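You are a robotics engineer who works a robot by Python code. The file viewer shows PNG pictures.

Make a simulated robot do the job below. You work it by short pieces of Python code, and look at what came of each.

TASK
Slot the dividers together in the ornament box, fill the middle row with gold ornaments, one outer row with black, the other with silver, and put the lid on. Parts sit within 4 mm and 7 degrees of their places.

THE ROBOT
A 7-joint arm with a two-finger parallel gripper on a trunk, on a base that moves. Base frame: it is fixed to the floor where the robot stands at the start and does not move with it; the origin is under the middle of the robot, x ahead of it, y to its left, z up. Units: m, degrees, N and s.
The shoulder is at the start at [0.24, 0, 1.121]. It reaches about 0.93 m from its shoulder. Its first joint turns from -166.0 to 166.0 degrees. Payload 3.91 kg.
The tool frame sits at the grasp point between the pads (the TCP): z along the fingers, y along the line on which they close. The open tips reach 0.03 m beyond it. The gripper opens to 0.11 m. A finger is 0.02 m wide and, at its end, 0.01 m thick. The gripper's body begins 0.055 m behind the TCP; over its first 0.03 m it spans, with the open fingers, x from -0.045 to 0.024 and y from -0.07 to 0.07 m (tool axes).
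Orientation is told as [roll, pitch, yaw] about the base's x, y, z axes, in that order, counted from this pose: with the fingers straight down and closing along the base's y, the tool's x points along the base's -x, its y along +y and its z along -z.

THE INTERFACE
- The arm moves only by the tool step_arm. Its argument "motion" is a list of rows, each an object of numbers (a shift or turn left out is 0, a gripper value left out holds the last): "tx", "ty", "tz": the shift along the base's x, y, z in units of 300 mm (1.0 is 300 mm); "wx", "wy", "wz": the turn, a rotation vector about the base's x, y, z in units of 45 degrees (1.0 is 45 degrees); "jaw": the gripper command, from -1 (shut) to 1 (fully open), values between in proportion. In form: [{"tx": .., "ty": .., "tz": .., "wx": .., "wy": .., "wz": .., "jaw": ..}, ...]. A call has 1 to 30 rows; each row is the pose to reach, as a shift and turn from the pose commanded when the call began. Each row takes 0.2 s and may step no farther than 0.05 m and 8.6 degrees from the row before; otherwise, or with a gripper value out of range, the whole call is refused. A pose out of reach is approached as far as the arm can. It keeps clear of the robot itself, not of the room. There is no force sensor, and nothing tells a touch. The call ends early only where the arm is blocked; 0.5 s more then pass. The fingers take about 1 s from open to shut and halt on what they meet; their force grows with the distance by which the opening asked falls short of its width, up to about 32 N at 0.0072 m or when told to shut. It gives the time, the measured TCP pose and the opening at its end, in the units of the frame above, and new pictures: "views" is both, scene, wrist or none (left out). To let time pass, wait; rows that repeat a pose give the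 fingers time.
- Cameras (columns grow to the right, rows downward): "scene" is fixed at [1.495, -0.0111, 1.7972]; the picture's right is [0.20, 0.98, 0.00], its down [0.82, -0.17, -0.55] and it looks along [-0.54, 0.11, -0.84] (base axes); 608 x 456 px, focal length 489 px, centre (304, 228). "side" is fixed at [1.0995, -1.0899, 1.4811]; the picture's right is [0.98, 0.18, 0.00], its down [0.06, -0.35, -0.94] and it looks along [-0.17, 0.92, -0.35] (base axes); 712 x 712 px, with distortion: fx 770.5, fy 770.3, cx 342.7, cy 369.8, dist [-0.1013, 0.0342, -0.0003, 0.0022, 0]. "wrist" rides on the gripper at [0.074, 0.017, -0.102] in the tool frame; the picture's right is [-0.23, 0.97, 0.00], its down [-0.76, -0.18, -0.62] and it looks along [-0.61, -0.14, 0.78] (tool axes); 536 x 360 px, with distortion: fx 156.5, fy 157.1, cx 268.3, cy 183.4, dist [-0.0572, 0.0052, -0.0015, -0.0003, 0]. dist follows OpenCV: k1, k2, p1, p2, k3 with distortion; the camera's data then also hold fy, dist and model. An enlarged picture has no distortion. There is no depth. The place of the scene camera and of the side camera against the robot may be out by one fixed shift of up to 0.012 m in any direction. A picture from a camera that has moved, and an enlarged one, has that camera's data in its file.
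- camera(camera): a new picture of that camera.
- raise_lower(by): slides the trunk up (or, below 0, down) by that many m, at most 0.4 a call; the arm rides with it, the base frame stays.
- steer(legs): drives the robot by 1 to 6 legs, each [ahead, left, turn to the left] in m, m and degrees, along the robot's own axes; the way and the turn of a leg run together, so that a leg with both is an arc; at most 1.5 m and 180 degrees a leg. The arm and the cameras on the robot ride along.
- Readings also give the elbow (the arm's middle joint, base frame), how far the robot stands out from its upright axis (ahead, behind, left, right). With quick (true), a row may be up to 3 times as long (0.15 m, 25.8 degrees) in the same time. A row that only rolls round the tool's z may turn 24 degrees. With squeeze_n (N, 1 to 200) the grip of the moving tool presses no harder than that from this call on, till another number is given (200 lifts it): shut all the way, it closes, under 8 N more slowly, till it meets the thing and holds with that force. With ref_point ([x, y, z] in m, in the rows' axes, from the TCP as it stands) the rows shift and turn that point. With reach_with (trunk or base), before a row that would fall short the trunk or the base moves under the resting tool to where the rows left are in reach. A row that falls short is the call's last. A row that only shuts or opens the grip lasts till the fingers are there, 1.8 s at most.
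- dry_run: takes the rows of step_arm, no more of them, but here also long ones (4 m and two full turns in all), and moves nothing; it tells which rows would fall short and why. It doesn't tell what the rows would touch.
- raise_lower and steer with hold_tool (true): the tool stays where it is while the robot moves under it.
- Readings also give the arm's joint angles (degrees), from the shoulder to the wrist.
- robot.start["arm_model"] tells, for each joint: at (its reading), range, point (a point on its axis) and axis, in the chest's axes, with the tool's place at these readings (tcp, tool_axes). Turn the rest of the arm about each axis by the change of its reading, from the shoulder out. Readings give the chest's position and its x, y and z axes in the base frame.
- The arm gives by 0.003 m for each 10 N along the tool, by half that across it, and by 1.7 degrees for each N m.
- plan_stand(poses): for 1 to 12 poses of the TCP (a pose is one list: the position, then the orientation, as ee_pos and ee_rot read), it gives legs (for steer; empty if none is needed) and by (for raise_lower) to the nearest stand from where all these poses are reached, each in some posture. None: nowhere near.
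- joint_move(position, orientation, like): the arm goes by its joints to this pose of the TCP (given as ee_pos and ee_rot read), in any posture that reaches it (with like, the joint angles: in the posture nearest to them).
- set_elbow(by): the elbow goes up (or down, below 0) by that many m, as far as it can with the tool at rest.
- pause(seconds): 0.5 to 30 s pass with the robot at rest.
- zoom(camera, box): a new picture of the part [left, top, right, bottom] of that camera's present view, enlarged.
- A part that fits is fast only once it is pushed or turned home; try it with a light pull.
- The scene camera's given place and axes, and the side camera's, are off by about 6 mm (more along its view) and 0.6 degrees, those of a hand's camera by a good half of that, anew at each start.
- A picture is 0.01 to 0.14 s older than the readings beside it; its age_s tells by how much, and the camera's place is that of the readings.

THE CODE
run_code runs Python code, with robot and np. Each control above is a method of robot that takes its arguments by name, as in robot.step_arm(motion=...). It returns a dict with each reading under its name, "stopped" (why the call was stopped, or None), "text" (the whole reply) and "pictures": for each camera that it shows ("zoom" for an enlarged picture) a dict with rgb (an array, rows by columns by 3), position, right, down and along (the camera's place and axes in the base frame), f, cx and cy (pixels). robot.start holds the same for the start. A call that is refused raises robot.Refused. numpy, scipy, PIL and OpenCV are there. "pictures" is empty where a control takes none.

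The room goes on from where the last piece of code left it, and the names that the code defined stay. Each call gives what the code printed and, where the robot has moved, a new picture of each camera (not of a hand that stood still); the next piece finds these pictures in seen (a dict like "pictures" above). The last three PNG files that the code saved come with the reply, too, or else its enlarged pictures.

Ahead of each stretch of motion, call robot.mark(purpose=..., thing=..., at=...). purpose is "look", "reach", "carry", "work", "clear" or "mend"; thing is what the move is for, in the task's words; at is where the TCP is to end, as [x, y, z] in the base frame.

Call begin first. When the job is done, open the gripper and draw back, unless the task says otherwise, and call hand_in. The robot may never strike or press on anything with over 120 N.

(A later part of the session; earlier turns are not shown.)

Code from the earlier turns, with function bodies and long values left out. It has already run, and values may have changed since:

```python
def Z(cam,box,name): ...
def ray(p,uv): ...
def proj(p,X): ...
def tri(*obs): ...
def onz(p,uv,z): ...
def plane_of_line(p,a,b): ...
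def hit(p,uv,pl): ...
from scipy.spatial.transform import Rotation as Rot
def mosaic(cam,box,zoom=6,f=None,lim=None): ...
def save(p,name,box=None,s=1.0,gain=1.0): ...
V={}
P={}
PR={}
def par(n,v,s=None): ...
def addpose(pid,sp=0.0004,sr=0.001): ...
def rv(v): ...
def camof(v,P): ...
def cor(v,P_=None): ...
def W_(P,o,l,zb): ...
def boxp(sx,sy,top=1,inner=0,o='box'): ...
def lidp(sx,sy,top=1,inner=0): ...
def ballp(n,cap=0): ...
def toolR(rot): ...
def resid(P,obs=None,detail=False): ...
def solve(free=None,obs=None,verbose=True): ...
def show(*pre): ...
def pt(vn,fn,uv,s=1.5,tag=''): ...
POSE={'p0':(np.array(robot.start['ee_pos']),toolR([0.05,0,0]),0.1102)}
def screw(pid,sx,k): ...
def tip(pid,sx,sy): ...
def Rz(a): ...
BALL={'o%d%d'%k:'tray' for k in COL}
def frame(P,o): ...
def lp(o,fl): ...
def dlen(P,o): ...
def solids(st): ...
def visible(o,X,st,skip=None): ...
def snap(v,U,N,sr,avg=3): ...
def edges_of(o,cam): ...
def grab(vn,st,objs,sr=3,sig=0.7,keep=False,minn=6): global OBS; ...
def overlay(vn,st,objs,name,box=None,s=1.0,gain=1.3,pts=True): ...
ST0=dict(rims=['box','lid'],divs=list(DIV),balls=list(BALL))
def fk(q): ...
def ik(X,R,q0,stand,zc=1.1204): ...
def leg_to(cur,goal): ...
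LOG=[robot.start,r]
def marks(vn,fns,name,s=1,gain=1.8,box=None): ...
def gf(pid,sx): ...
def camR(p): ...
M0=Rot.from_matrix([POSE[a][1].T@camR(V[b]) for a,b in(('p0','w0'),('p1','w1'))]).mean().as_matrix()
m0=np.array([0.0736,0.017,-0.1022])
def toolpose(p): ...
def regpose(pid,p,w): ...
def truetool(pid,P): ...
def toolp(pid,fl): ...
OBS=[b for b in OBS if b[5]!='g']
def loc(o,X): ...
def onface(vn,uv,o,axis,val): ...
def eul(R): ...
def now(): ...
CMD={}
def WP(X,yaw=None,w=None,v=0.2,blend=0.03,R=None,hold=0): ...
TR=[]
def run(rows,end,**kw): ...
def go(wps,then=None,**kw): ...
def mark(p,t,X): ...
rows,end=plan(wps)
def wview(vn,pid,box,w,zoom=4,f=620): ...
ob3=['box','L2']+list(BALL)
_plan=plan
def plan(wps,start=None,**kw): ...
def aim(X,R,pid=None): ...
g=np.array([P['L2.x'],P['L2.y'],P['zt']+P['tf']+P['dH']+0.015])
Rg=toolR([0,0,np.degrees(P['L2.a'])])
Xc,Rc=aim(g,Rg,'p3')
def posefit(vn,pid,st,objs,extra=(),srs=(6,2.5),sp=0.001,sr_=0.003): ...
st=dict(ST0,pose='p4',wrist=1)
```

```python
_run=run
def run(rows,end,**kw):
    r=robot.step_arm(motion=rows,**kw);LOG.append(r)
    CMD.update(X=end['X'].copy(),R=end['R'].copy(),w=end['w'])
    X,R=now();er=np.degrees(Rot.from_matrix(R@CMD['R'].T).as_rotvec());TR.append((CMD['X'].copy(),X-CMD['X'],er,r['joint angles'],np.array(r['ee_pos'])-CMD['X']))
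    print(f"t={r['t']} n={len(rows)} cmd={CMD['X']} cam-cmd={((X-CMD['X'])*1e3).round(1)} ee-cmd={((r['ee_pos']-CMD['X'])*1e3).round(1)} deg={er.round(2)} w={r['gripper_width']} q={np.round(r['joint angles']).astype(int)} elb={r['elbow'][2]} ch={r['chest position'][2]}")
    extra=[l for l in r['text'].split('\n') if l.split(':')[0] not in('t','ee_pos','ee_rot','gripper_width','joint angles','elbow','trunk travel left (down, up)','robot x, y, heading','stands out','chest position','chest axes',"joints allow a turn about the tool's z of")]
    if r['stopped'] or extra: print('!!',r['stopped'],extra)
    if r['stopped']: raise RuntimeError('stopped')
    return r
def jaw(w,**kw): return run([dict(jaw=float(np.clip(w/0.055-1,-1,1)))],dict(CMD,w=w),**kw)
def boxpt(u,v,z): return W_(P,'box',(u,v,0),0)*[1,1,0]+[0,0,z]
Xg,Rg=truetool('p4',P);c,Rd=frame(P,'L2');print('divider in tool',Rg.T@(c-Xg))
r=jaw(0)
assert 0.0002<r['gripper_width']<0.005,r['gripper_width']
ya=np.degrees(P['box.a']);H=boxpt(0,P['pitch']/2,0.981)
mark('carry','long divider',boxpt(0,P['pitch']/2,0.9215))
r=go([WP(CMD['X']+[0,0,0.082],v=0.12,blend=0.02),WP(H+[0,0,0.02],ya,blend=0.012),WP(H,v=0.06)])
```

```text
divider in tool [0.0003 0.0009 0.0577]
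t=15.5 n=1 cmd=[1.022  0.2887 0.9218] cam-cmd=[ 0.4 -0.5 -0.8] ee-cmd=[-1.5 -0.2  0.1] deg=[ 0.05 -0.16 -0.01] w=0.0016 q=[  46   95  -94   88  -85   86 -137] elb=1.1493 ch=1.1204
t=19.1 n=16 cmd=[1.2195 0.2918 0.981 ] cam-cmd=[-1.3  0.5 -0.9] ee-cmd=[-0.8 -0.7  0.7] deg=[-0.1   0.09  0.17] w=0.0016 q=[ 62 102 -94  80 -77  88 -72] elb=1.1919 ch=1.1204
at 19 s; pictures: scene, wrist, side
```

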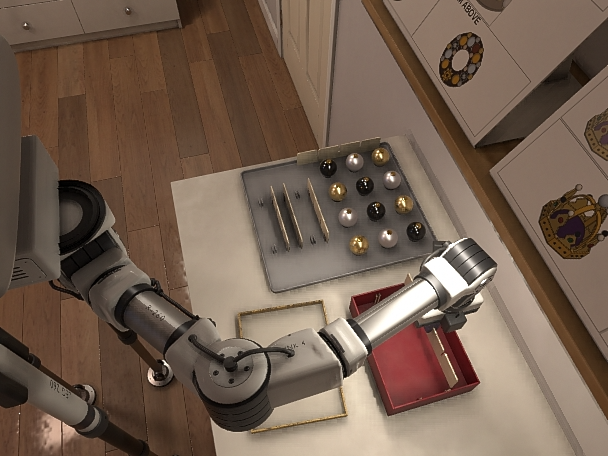

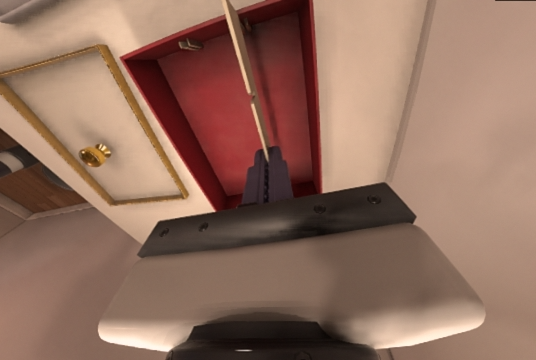

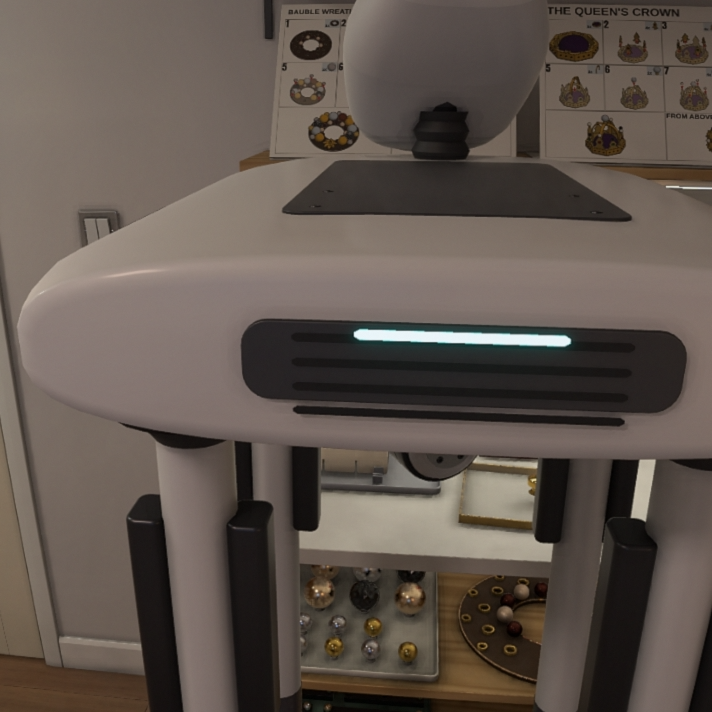

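```python
def newdiv(n,c,R,sp=0.002,sr=0.02):
    e=Rot.from_matrix(R).as_euler('xyz')
    for k,v,s in(('x',c[0],sp),('y',c[1],sp),('z',c[2],sp),('rx',e[0],sr),('ry',e[1],sr),('a',e[2],sr)): par(f'{n}.{k}',float(v),s)
    return [f'{n}.{k}' for k in('x','y','z','rx','ry','a')]
def inbox(n):
    c,R=frame(P,n);L=dlen(P,n)
    for nm,l in(('-bot',(-L,0,0)),('+bot',(L,0,0)),('midtop',(0,0,P['dH']))): print(n,nm,(loc('box',c+R@l)*1e3).round(2),end=' | ')
    print()
wview('w5','p5',[60,0,340,225],0.0016,zoom=5,f=750)
V['sc5']=mosaic('scene',[385,262,487,415],f=2900)
st=dict(rims=['box','lid'],divs=[],balls=[],pose='p5',wrist=1)
posefit('w5','p5',st,['box','lid'])
X,R=truetool('p5',P);RT=np.diag([-1.,1,-1]);fr=newdiv('L2h',X+R@[0.0003,0,0.0577],R@RT)
st['divs']=['L2h'];sts=dict(st,wrist=0)
overlay('w5',st,['box','lid','L2h'],'m1',s=1);overlay('sc5',sts,['box','L2h'],'m2',s=1.5)
inbox('L2h')
```

```text
wrist 12 tiles (1258, 1585, 3) f 750
scene 6 tiles (907, 607, 3) f 2900
p5 fit n 28 rms 1.14 X [1.2187 0.2915 0.9807] rot [-0.06  0.05  5.01] err vs cmd [-0.8 -0.3 -0.3] [-0.07  0.05  0.1 ]
p5.t0=0.42±0.17  p5.r0=0.03±0.03  p5.t1=-0.80±0.13  p5.r1=-0.04±0.05  p5.t2=0.59±0.15  p5.r2=-0.06±0.02
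L2h -bot [-109.48   26.49   63.52] | L2h +bot [107.16  26.89  63.32] | L2h midtop [ -1.12  26.74 106.74] |
at 19 s; pictures: m1.png, m2.png
```

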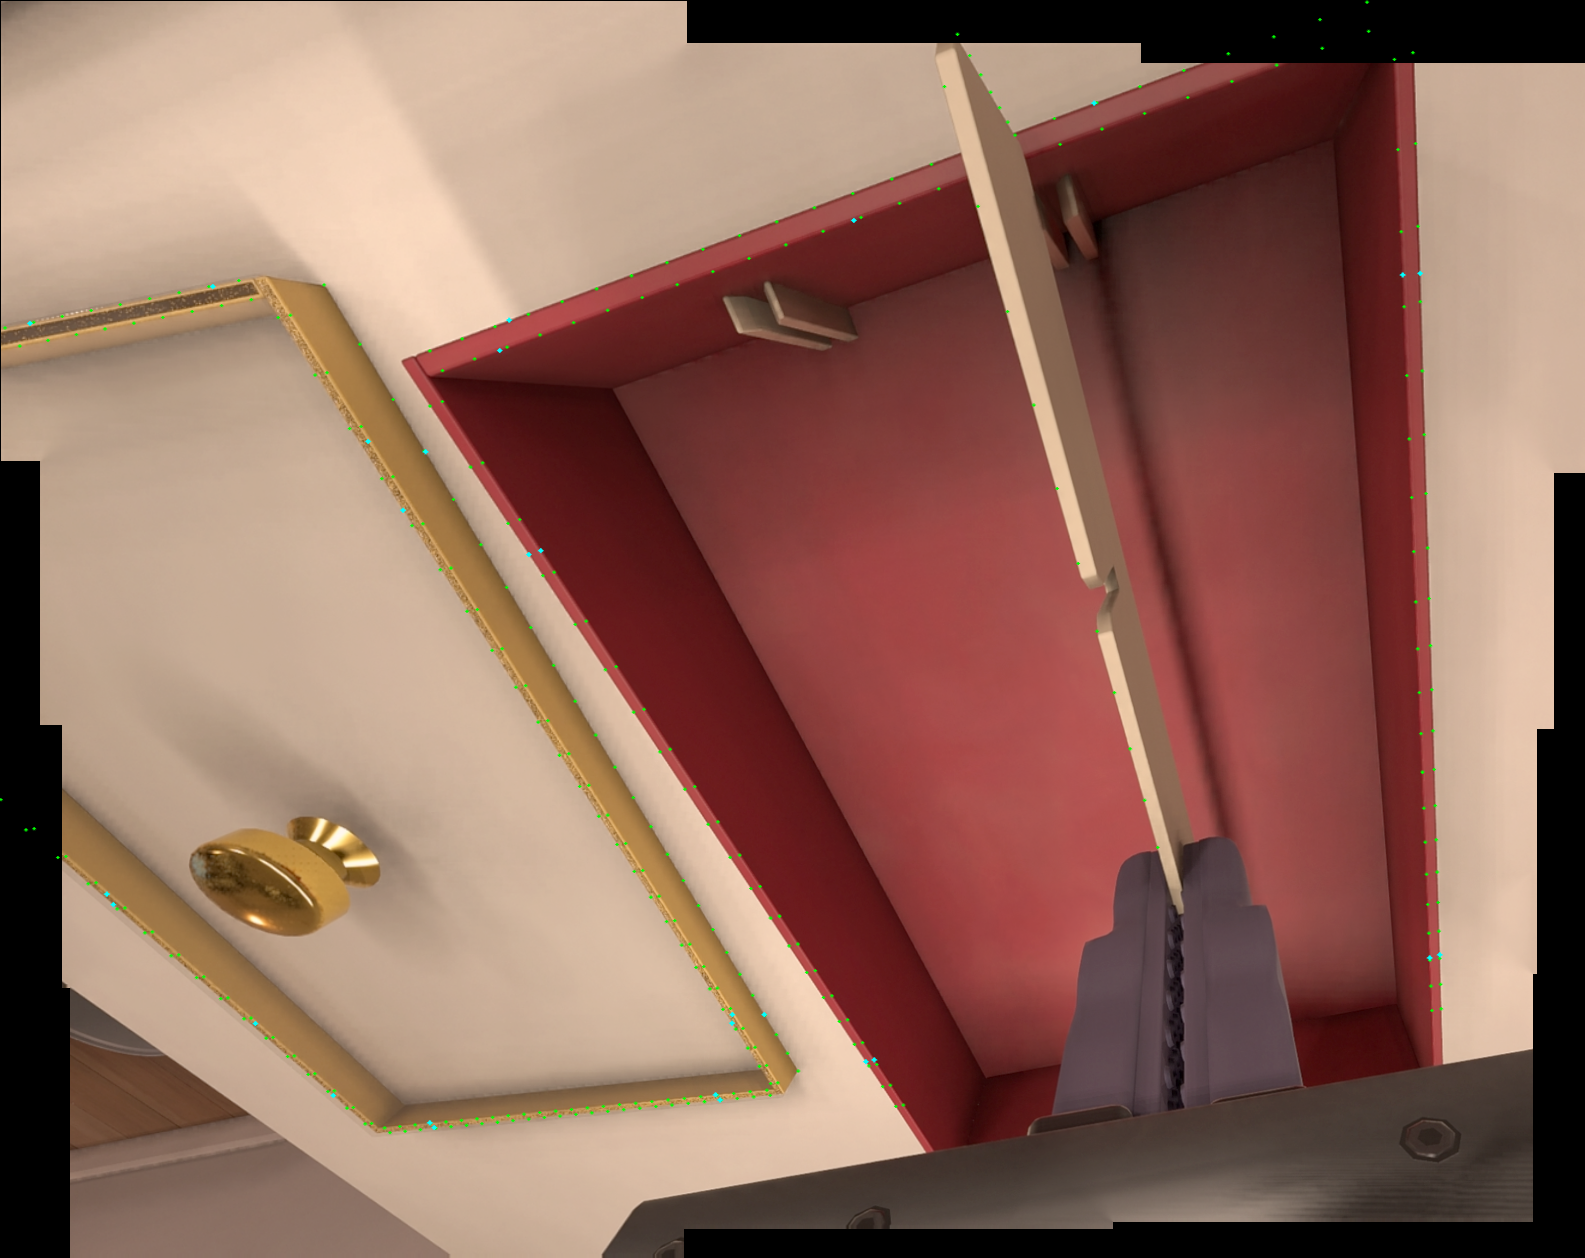

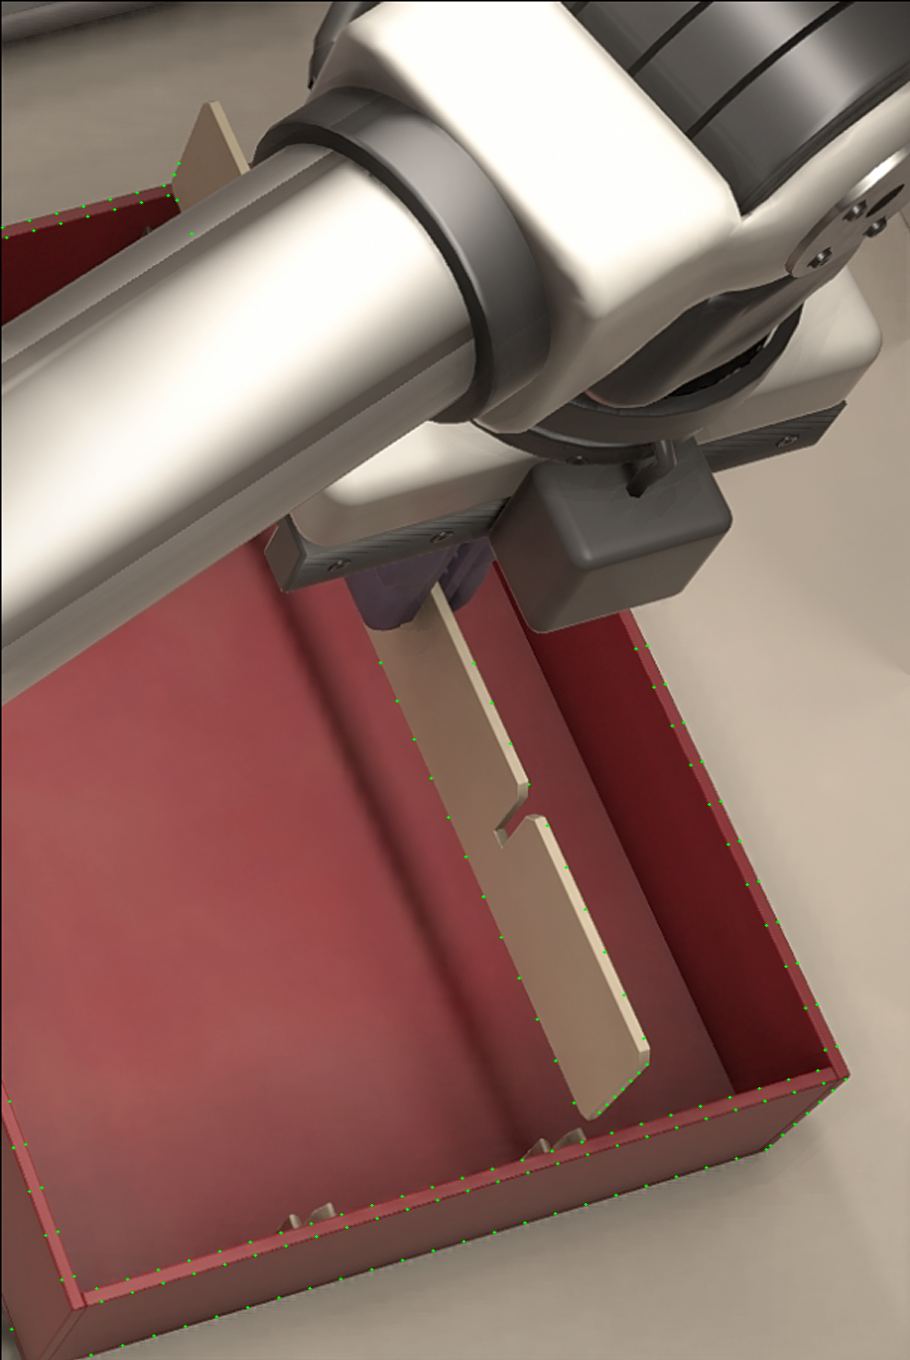

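```python
grab('w5',st,['L2h'],3);grab('sc5',sts,['L2h'],3)
print([(b[1],b[5]) for b in OBS if b[5].startswith('L2h')])
solve(fr,[b for b in OBS if b[5].startswith('L2h')]);inbox('L2h')
def place_cmd(n,ct,Rt_,pid):
    "command that brings held part n to the frame ct,Rt_"
    c,R=frame(P,n);X,Rw=truetool(pid,P);dR=Rt_@R.T
    return CMD['X']+(ct+dR@(X-c)-X),dR@CMD['R']
Xc,Rc=place_cmd('L2h',boxpt(0,P['pitch']/2,P['zt']+0.0036),Rz(P['box.a']),'p5');print((Xc-CMD['X'])*1e3,eul(Rc))
```

```text
[('w5', 'L2h:top'), ('w5', 'L2h:end-1'), ('sc5', 'L2h:top'), ('sc5', 'L2h:bot'), ('sc5', 'L2h:end1')]
cost 0.5011672640020498 n 16
L2h -bot [-109.37   26.41   63.92] | L2h +bot [107.28  27.2   63.69] | L2h midtop [ -1.    26.78 107.12] | 
[  0.9607   0.3093 -60.2044] [-0.0288 -0.0597  4.7003]
at 19 s; pictures: none, as the robot has not moved
```

```python
par('pitch',0.0554,0.00001)
Xc,Rc=place_cmd('L2h',boxpt(0,P['pitch']/2,P['zt']+0.0036),Rz(P['box.a']),'p5');print((Xc-CMD['X'])*1e3,eul(Rc))
mark('work','long divider',Xc)
r=go([WP([Xc[0],Xc[1],CMD['X'][2]-0.003],R=Rc,v=0.015,blend=0.001),WP(Xc+[0,0,0.03],v=0.03,blend=0.001),WP(Xc-[0,0,0.002],v=0.04)])
wview('w6','p6',[60,0,380,225],0.0016,zoom=4,f=620)
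st=dict(rims=['box','lid'],divs=[],balls=[],pose='p6',wrist=1)
posefit('w6','p6',st,['box','lid'])
fr=newdiv('L2b',boxpt(0,P['pitch']/2,P['zt']+0.0036),Rz(P['box.a']));st['divs']=['L2b']
overlay('w6',st,['box','lid','L2b'],'m1',s=1)
V['sc6']=mosaic('scene',[385,335,487,412],f=2900);overlay('sc6',dict(st,wrist=0),['box','L2b'],'m2',s=2)
```

```text
[  0.9008   1.0068 -60.2044] [-0.0288 -0.0597  4.7003]
t=21.4 n=10 cmd=[1.2204 0.2928 0.9188] cam-cmd=[2.1 1.8 3. ] ee-cmd=[-0.7 -1.6  2.3] deg=[ 0.    0.08 -0.06] w=0.0016 q=[ 62  98 -98  81 -81  84 -71] elb=1.1601 ch=1.1205
wrist 9 tiles (1038, 1498, 3) f 620
p6 fit n 12 rms 0.69 X [1.2227 0.2952 0.9215] rot [-0.12  0.01  4.63] err vs cmd [2.3 2.3 2.7] [-0.1   0.07 -0.07]
p6.t0=0.22±0.18  p6.r0=-0.10±0.05  p6.t1=0.76±0.15  p6.r1=-0.02±0.08  p6.t2=-0.34±0.14  p6.r2=-0.01±0.04
scene 4 tiles (456, 607, 3) f 2900
at 21 s; pictures: scene, wrist, side, m1.png, m2.png
```

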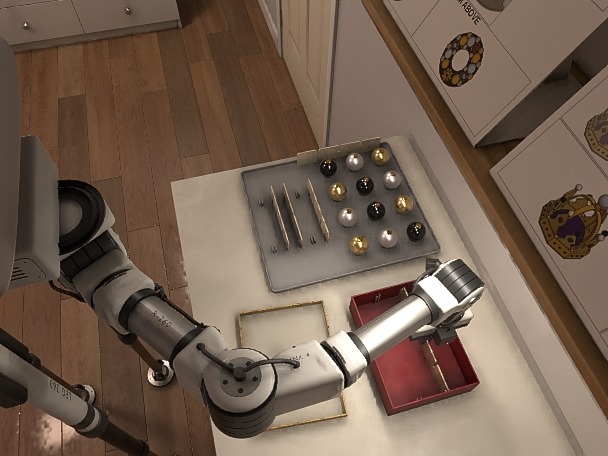

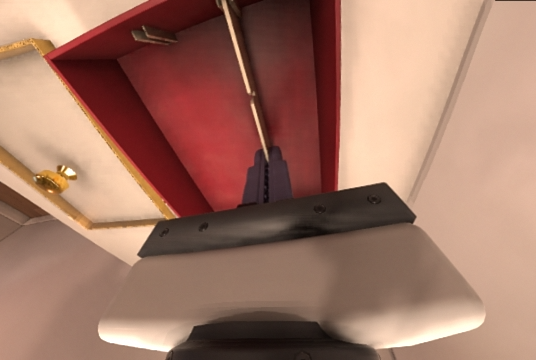

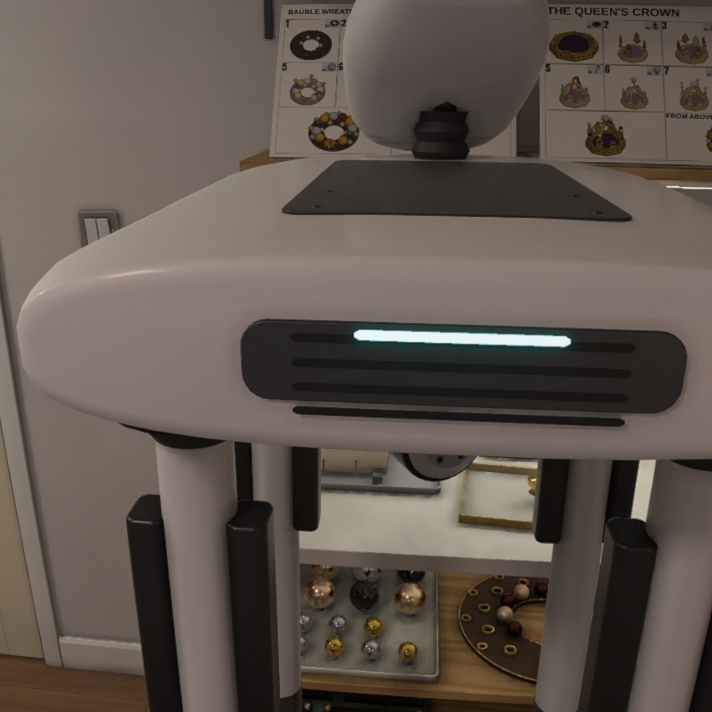

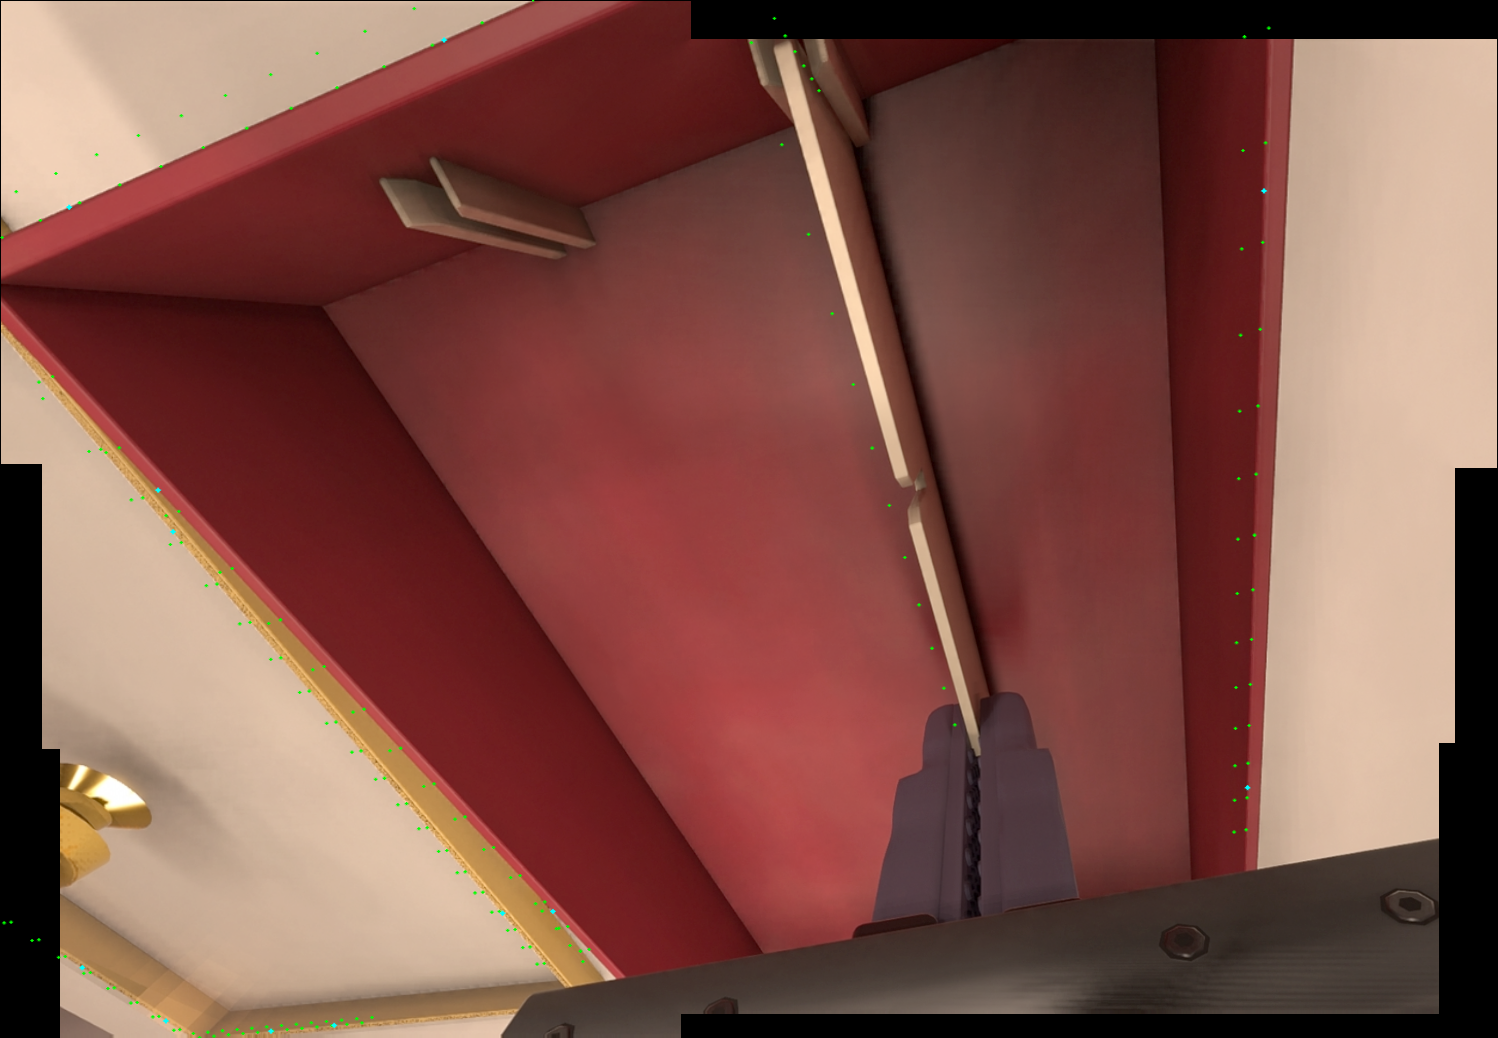

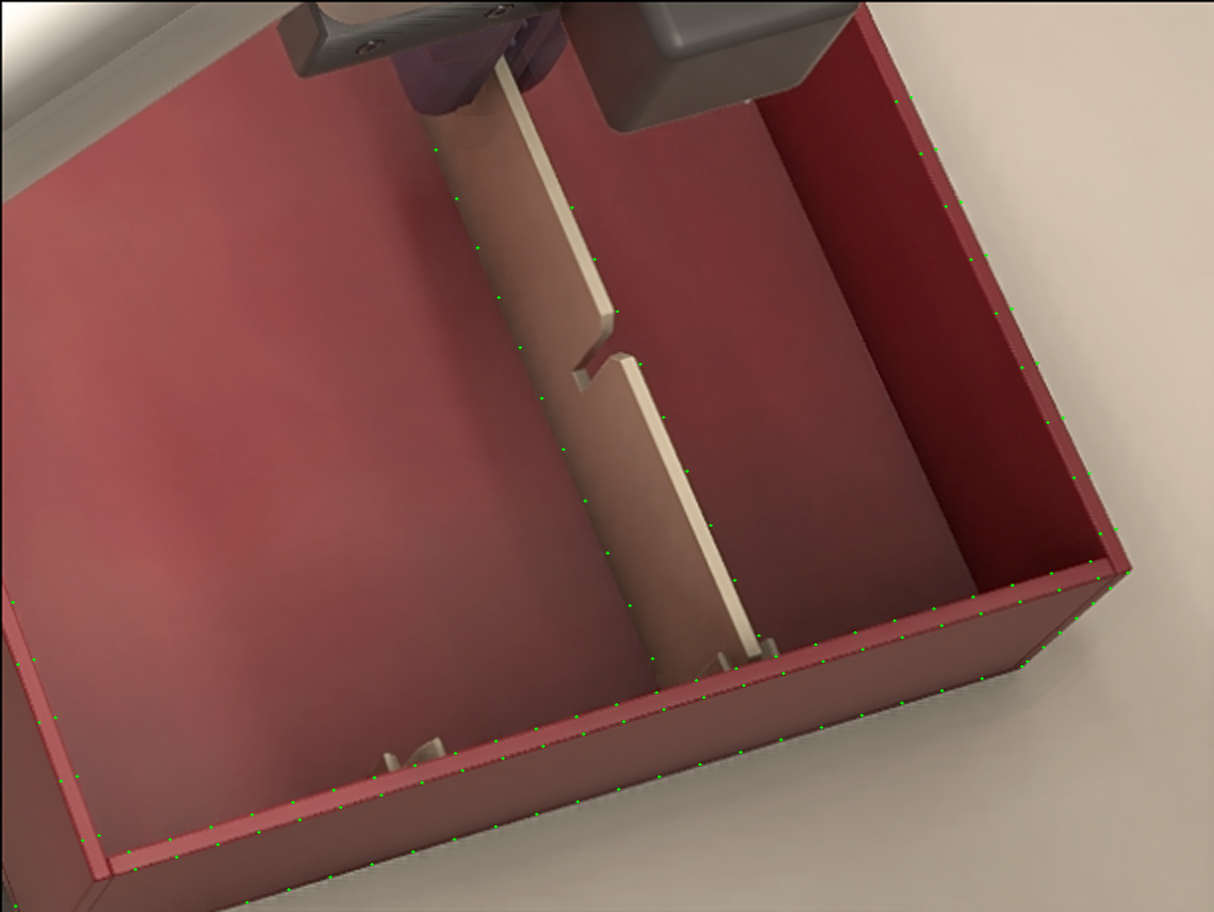

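```python
OFF=np.array([-0.0007,0,-0.0002])
def setpose(vn,pid,X,R,w):
    "put the view's camera where the tool pose X,R says"
    Rn=R@rv([P[f'm.r{i}'] for i in range(3)]).T;Xn=X-Rn@np.array([P[f'm.t{i}'] for i in range(3)])
    v=V[vn];Rc=Rn@M0;v.update(position=Xn+Rn@m0,right=Rc[:,0],down=Rc[:,1],along=Rc[:,2],pid=pid);v.pop('_R',None)
    POSE[pid]=(Xn,Rn,w);addpose(pid,0.001,0.003)
def wview(vn,pid,box,w,zoom=4,f=620,dz=0):
    V[vn]=mosaic('wrist',box,zoom=zoom,f=f);setpose(vn,pid,CMD['X']+OFF+[0,0,dz],CMD['R'],w)
setpose('w6','p6',CMD['X']+OFF+[0,0,0.0022],CMD['R'],0.0016)
posefit('w6','p6',st,['box','lid'],srs=(8,4,2.5))
grab('w6',st,['L2b'],6);grab('sc6',dict(st,wrist=0),['L2b'],4)
solve(fr,[b for b in OBS if b[5].startswith('L2b')]);inbox('L2b')
overlay('w6',st,['box','lid','L2b'],'m1',s=1)
```

```text
p6 fit n 22 rms 0.89 X [1.2203 0.2922 0.9215] rot [-0.11  0.04  4.59] err vs cmd [-0.  -0.6  2.7] [-0.09  0.09 -0.11]
p6.t0=0.85±0.13  p6.r0=-0.09±0.04  p6.t1=-0.30±0.12  p6.r1=0.09±0.06  p6.t2=0.75±0.10  p6.r2=-0.11±0.03
cost 0.23706425013764545 n 12
L2b -bot [-108.32   27.37    4.11] | L2b +bot [108.32  26.8    3.97] | L2b midtop [ 0.03 27.23 47.36] |
at 21 s; pictures: m1.png
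```

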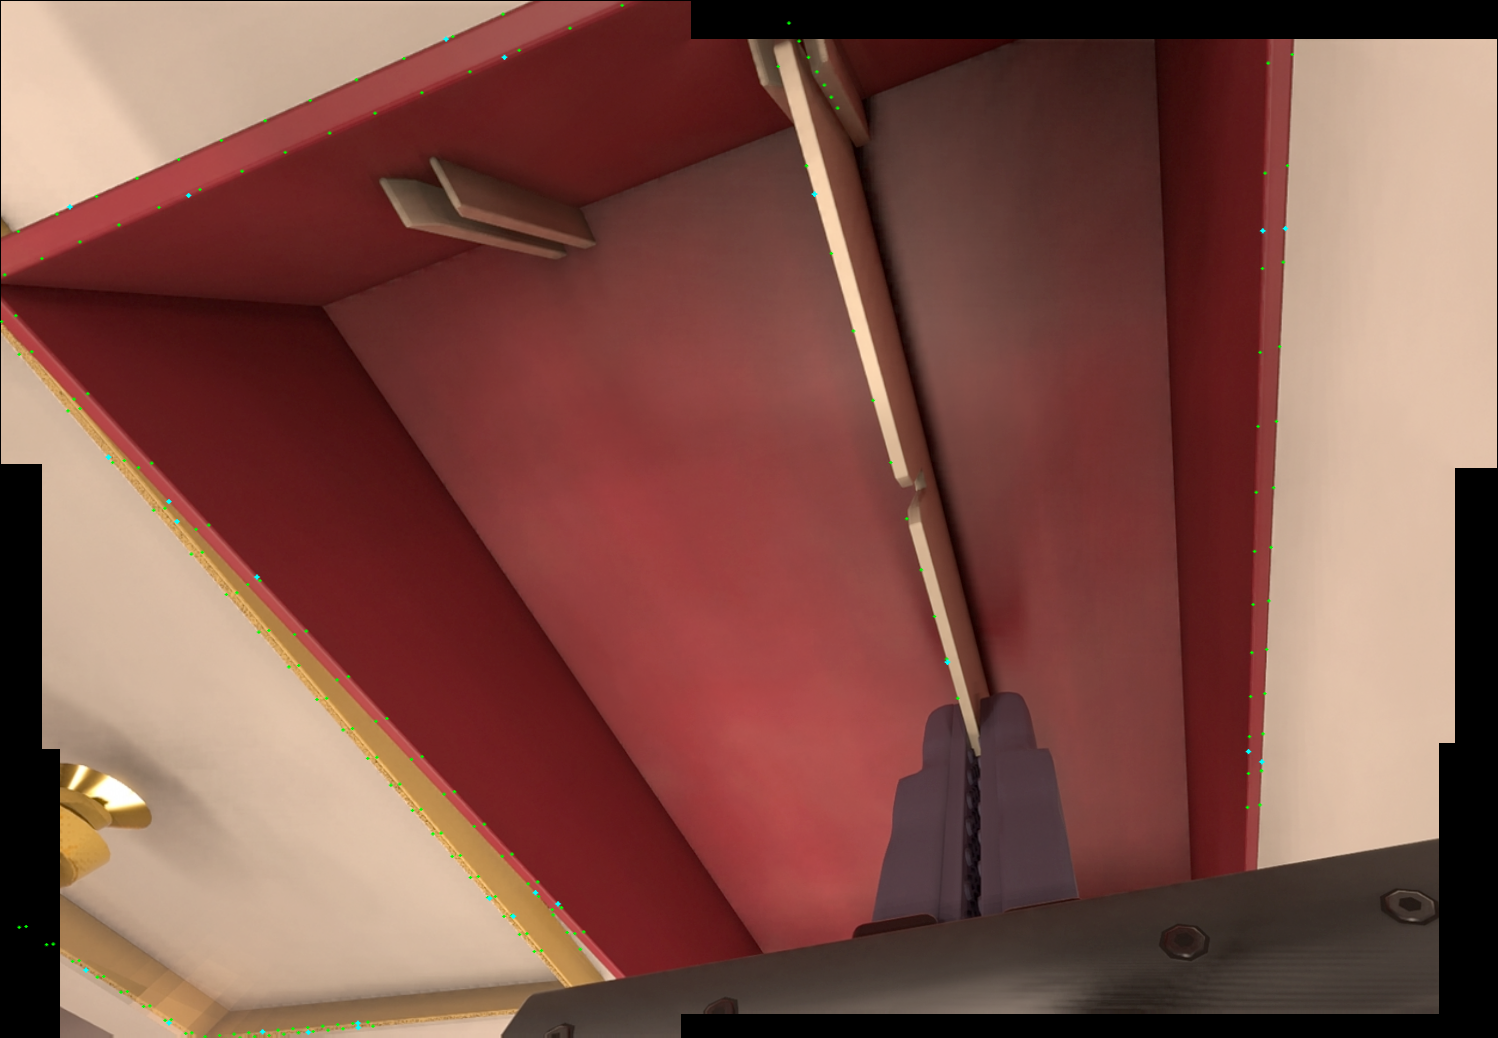

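```python
_edges_of=edges_of
def edges_of(o,cam):
    E=_edges_of(o,cam)
    if o[0]=='b':
        for s in(-1,1):
            E.append((lp(o,lambda P,s=s:(-P['bL']+.008,s*(P['bW']-P['bt']),P['bf'])),lp(o,lambda P,s=s:(P['bL']-.008,s*(P['bW']-P['bt']),P['bf'])),f'{o}:floory{s}'))
            E.append((lp(o,lambda P,s=s:(s*(P['bL']-P['bt']),-P['bW']+.008,P['bf'])),lp(o,lambda P,s=s:(s*(P['bL']-P['bt']),P['bW']-.008,P['bf'])),f'{o}:floorx{s}'))
    return E
for q in('p0','p1','p2','p3','p4'):
    for i in range(3): PR[f'{q}.t{i}']=(0,0.0008);PR[f'{q}.r{i}']=(0,0.0012)
grab('sc0',ST0,['box']);grab('sd0',ST0,['box'])
for vn,pid,dv in(('w2','p2',[]),('w3','p3',[]),('w4','p4',[]),('w5','p5',['L2h']),('w6','p6',['L2b'])): grab(vn,dict(rims=['box','lid'],divs=dv,balls=[],pose=pid,wrist=1),['box'],3)
# tie the two held-divider fits to the same grip
solve();show('scene','wrist','z','tf','b','l','d','m.')
inbox('L2h');inbox('L2b')
for q in('p3','p4','p5','p6'): X,R=truetool(q,P);print(q,X,eul(R).round(2))
for ob,rr in zip(OBS,resid(P,detail=True)):
    if ob[0]!='s' and (np.abs(rr).max()>2*ob[4] or 'floor' in ob[5]): print(ob[1],ob[5],rr.round(1),end='; ')
save(V['w6'],'m1',box=[700,20,1000,300],s=4,gain=1.6)
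```

```text
cost 542.983197428864 n 3755
scene.t0=2.25±0.90  scene.r0=-0.31±0.03  scene.t1=2.78±0.77  scene.r1=0.20±0.05  scene.t2=-12.91±1.18  scene.r2=-0.92±0.04
wrist.t0=-0.48±0.33  wrist.r0=0.30±0.04  wrist.t1=3.04±0.51  wrist.r1=-0.16±0.04  wrist.t2=-1.49±0.61  wrist.r2=0.31±0.05
zt=859.34±0.77
tf=4.13±0.29
box.x=1221.81±0.48  box.y=265.10±0.46  box.a=4.92±0.05  bL=112.27±0.12  bW=84.64±0.10  bH=57.37±0.16  bt=2.69±0.03  bf=3.81±0.17  br=21.68±0.03  bz=21.79±0.25
lid.x=1208.83±0.47  lid.y=29.79±0.45  lid.a=-1.00±0.06  lL=116.27±0.13  lW=88.69±0.11  lH=13.36±0.15  lt=2.79±0.06
dL=108.33±0.18  dS=80.76±0.13  dH=43.32±0.26  dt=1.12±0.06  dsl=2.00±1.00  dsd=21.00±2.00
m.t0=-0.10±0.31  m.r0=0.01±0.04  m.t1=0.09±0.32  m.r1=-0.02±0.05  m.t2=0.09±0.39  m.r2=-0.01±0.05
L2h -bot [-109.39   26.33   63.87] | L2h +bot [107.26  27.26  63.56] | L2h midtop [ -1.    26.78 107.04] | 
L2b -bot [-108.38   27.43    4.14] | L2b +bot [108.27  26.86   3.87] | L2b midtop [-0.   27.27 47.32] | 
p3 [1.0194 0.2886 0.9542] [ 0.06 -0.12 94.17]
p4 [1.0215 0.2891 0.9212] [-0.22  0.06 94.13]
p5 [1.2187 0.2917 0.9805] [-0.06  0.08  5.05]
p6 [1.2203 0.2924 0.9212] [-0.12  0.05  4.6 ]
sd0 c [1.5 3.1]; sd0 L2:end1 [2.2 0.7]; sd0 lid:topx-1i0 [-1.8 -1.2]; w1 S2:top [2.6 2.5]; w2 L1:top [2.3 1.7]; w5 lid:topy1i0 [2.4 1.4]; sc0 box:floorx-1 [-0.3 -0.1]; sc0 box:floory1 [-0.2 -0.1]; sd0 box:topy1i1 [-2.8 -2.8]; sd0 box:floory1 [0.6 0.5]; sd0 box:floorx1 [0.5 0. ]; w2 box:floorx-1 [-0.1 -0.2]; w2 box:floory1 [-0.2  0.1]; w2 box:floorx1 [-0.1 -0.2]; w3 box:floory-1 [-0.1 -0.4]; w3 box:floory1 [-0.5 -0.4]; w3 box:floorx1 [ 0.3 -0.1]; w4 box:floory1 [-0.1  0.1]; w4 box:floorx1 [-0.  -0.1]; w5 box:floory-1 [0. 0.]; w5 box:floorx-1 [0.3 0.6]; w5 box:floory1 [-0.1  0.1]; w5 box:floorx1 [0.2 0.3]; w6 box:floory-1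 [0.3 0.4]; w6 box:floorx-1 [-0.   0.8]; w6 box:floory1 [-0.2  0.2];
at 21 s; pictures: m1.png
```

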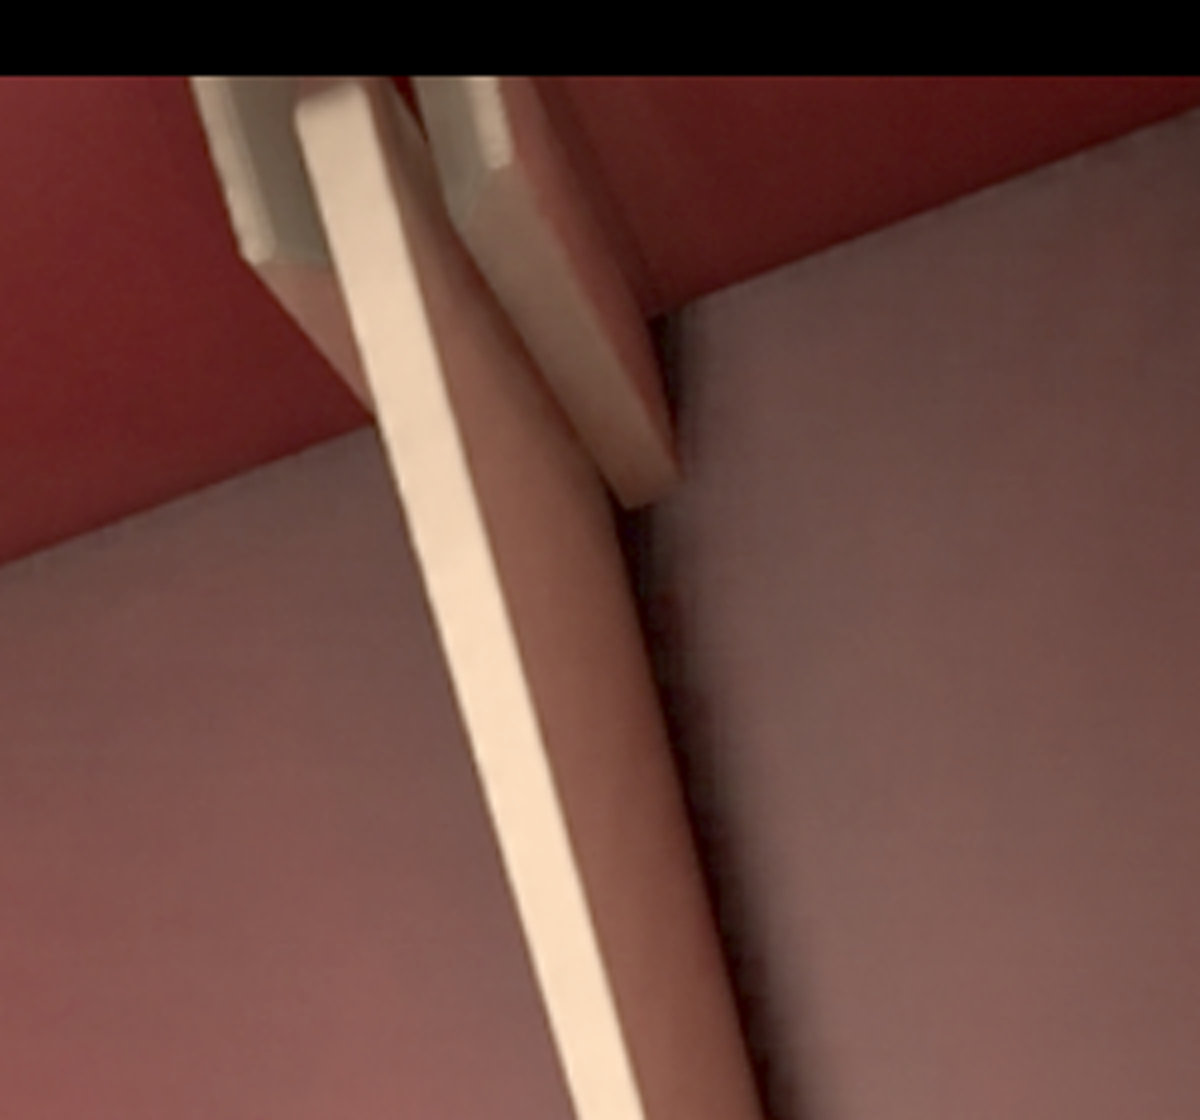

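```python
OFF=np.array([-0.0007,0,-0.0004])
mark('clear','long divider',CMD['X']+[0,0,0.05])
r=jaw(0.016)
ZT=P['zt']+P['tf']+P['dH'];g=np.array([P['L1.x'],P['L1.y'],ZT+0.014]);yw=np.degrees(P['L1.a'])
mark('reach','long divider',g)
r=go([WP(CMD['X']+[0,0,0.06],v=0.12,blend=0.025),WP(g-OFF+[0,0,0.06],yw,v=0.23,blend=0.03),WP(g-OFF,v=0.06)])
wview('w7','p7',[60,0,340,225],0.016)
st=dict(rims=[],divs=['L1','S1','S2','S3'],balls=list(BALL),pose='p7',wrist=1)
posefit('w7','p7',st,list(BALL),srs=(8,4,2.5))
X,R=truetool('p7',P);c,Rd=frame(P,'L1');print('divider in tool',R.T@(c-X),np.degrees(Rot.from_matrix(RT@R.T@Rd).as_rotvec()))
overlay('w7',st,['L1']+list(BALL),'m1',s=1)
```

```text
t=22.2 n=1 cmd=[1.2204 0.2928 0.9188] cam-cmd=[ 0.2  1.1 -0.8] ee-cmd=[-2.4 -1.1  2.5] deg=[-0.08  0.15 -0.08] w=0.0154 q=[ 62  98 -98  81 -81  83 -71] elb=1.1609 ch=1.1203
t=26.2 n=18 cmd=[0.7125 0.2427 0.9212] cam-cmd=[ 1.1 -0.6 -1.3] ee-cmd=[-0.3 -0.7 -1.8] deg=[ 0.02 -0.07  0.1 ] w=0.0154 q=[   8   95  -96   74  -84   86 -114] elb=1.1461 ch=1.1204
wrist 9 tiles (1038, 1311, 3) f 620
p7 fit n 321 rms 0.3 X [0.7124 0.2424 0.9204] rot [-0.04  0.09 94.27] err vs cmd [-0.1 -0.3 -0.8] [-0.09 -0.04 -0.07]
p7.t0=0.45±0.23  p7.r0=-0.09±0.12  p7.t1=-0.17±0.34  p7.r1=-0.04±0.09  p7.t2=-0.27±0.37  p7.r2=-0.07±0.05
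divider in tool [-0.0005  0.0006  0.0569] [ 0.0777 -0.0927  0.0718]
at 26 s; pictures: scene, wrist, side, m1.png
```

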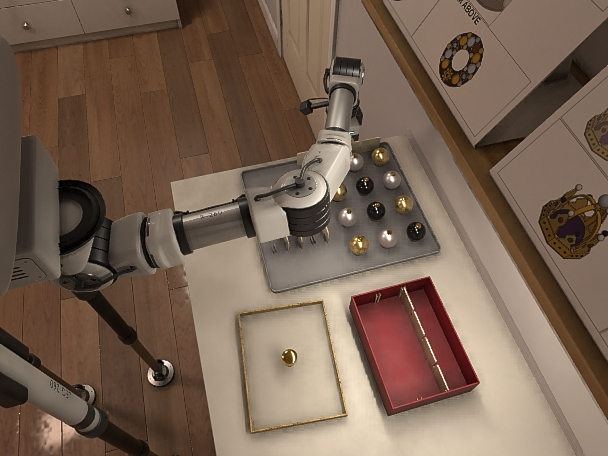

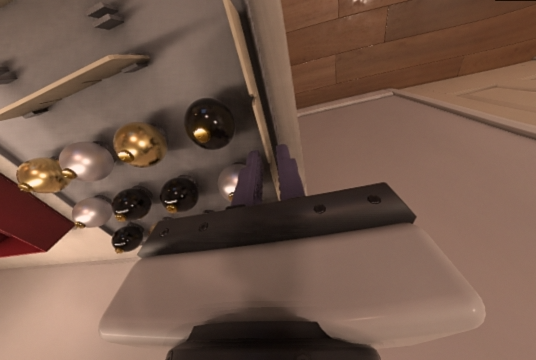

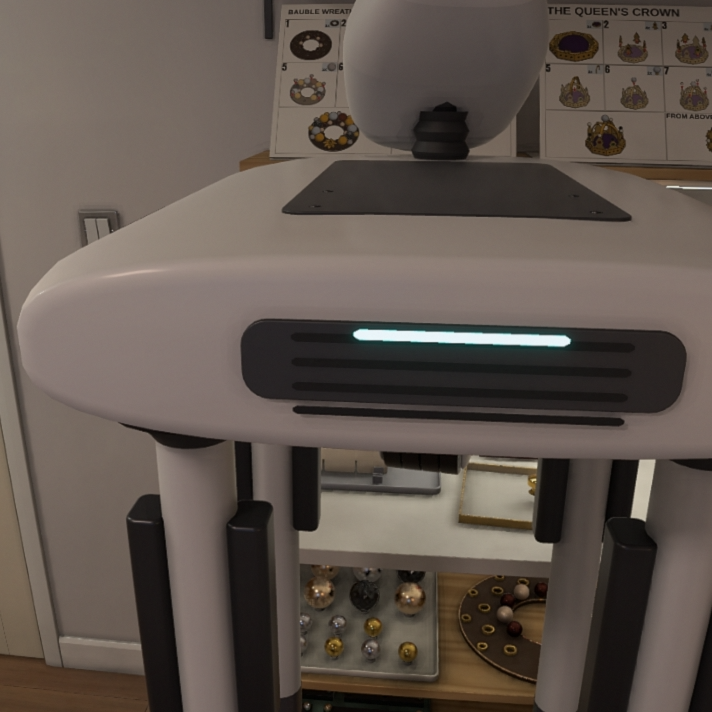

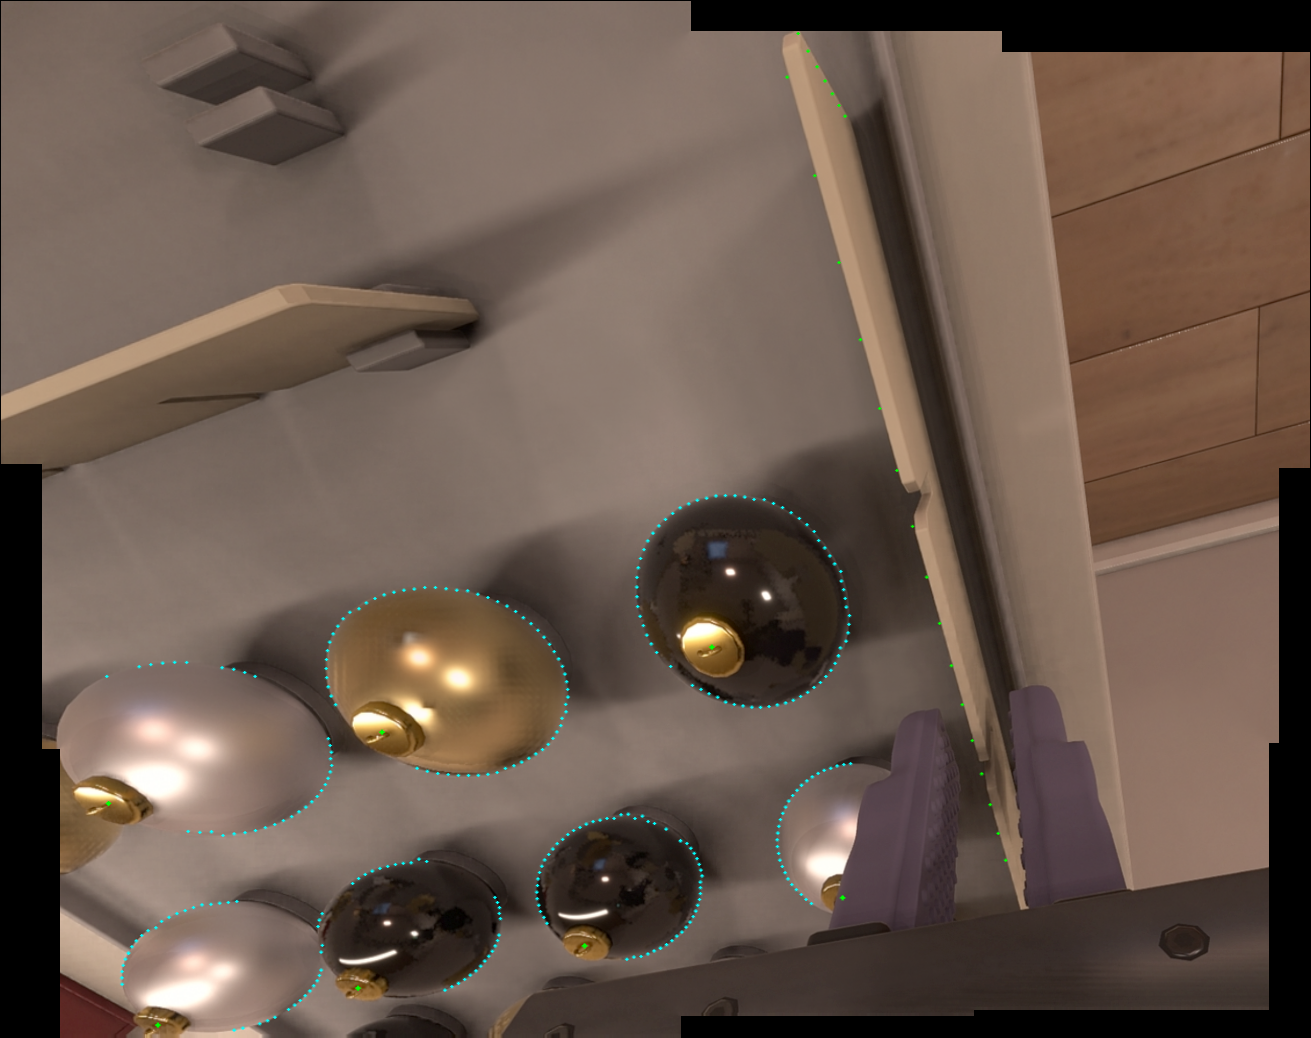

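```python
V['sc7']=mosaic('scene',[342,270,487,420],f=2900)
def newbox(n,src='box'):
    for k in 'xya': par(f'{n}.{k}',P[f'{src}.{k}'],0.005 if k!='a' else 0.05)
    return [f'{n}.{k}' for k in 'xya']
def objfit(n,free,views,srs=(5,2.5)):
    for sr in srs:
        for vn,s_ in views: grab(vn,s_,[n],sr)
        ob=[b for b in OBS if b[5].startswith(n+':')];solve(free,ob,verbose=False)
    print(n,'edges',[(b[1],b[5].split(':')[1]) for b in ob] if n[0] in 'LS' else len(ob),'rms',np.sqrt(np.mean(resid(P,ob)**2)).round(2))
s7=dict(rims=['box'],divs=['L2b'],balls=[])
objfit('b7',newbox('b7'),[('sc7',s7)]);show('b7','box')
objfit('L2c',newdiv('L2c',boxpt(0,P['pitch']/2,P['zt']+P['bf']),Rz(P['box.a']))[:2]+['L2c.rx','L2c.a'],[('sc7',dict(s7,divs=['L2c']))]);inbox('L2c')
overlay('sc7',dict(s7,divs=['L2c']),['box','L2c'],'m2',s=1.3)
inhand=R.T@(c-X)*[1,0,1]
r=jaw(0)
assert 0.0002<r['gripper_width']<0.005,r['gripper_width']
ya=np.degrees(P['box.a'])-0.1;H=boxpt(-0.0005,-P['pitch']/2,0.980)-OFF
mark('carry','long divider',boxpt(0,-P['pitch']/2,0.9205))
r=go([WP(CMD['X']+[0,0,0.085],v=0.12,blend=0.025),WP(H+[0,0,0.025],ya,v=0.22,blend=0.018),WP(H,v=0.06)])
```

```text
scene 6 tiles (889, 862, 3) f 2900
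b7 edges 14 rms 0.63
b7.x=1221.81±0.07  b7.y=264.90±0.07  b7.a=4.84±0.04
box.x=1221.81±0.48  box.y=265.10±0.46  box.a=4.92±0.05
L2c edges [('sc7', 'top'), ('sc7', 'bot'), ('sc7', 'end-1')] rms 0.18
L2c -bot [-108.8    27.68    3.81] | L2c +bot [107.86  26.96   3.81] | L2c midtop [-0.47 27.44 47.13] | 
t=27.0 n=1 cmd=[0.7125 0.2427 0.9212] cam-cmd=[ 1.  -0.7 -1.1] ee-cmd=[-0.3 -0.8 -1.7] deg=[ 0.04 -0.05  0.1 ] w=0.0014 q=[   9   95  -96   74  -84   86 -114] elb=1.1461 ch=1.1204
t=30.8 n=17 cmd=[1.2244 0.2375 0.9804] cam-cmd=[-0.7  0.9 -0.7] ee-cmd=[-1.8 -1.   1. ] deg=[-0.26 -0.09  0.05] w=0.0016 q=[ 71 103 -93  93 -77  87 -68] elb=1.1994 ch=1.1202
at 31 s; pictures: scene, wrist, side, m2.png
```

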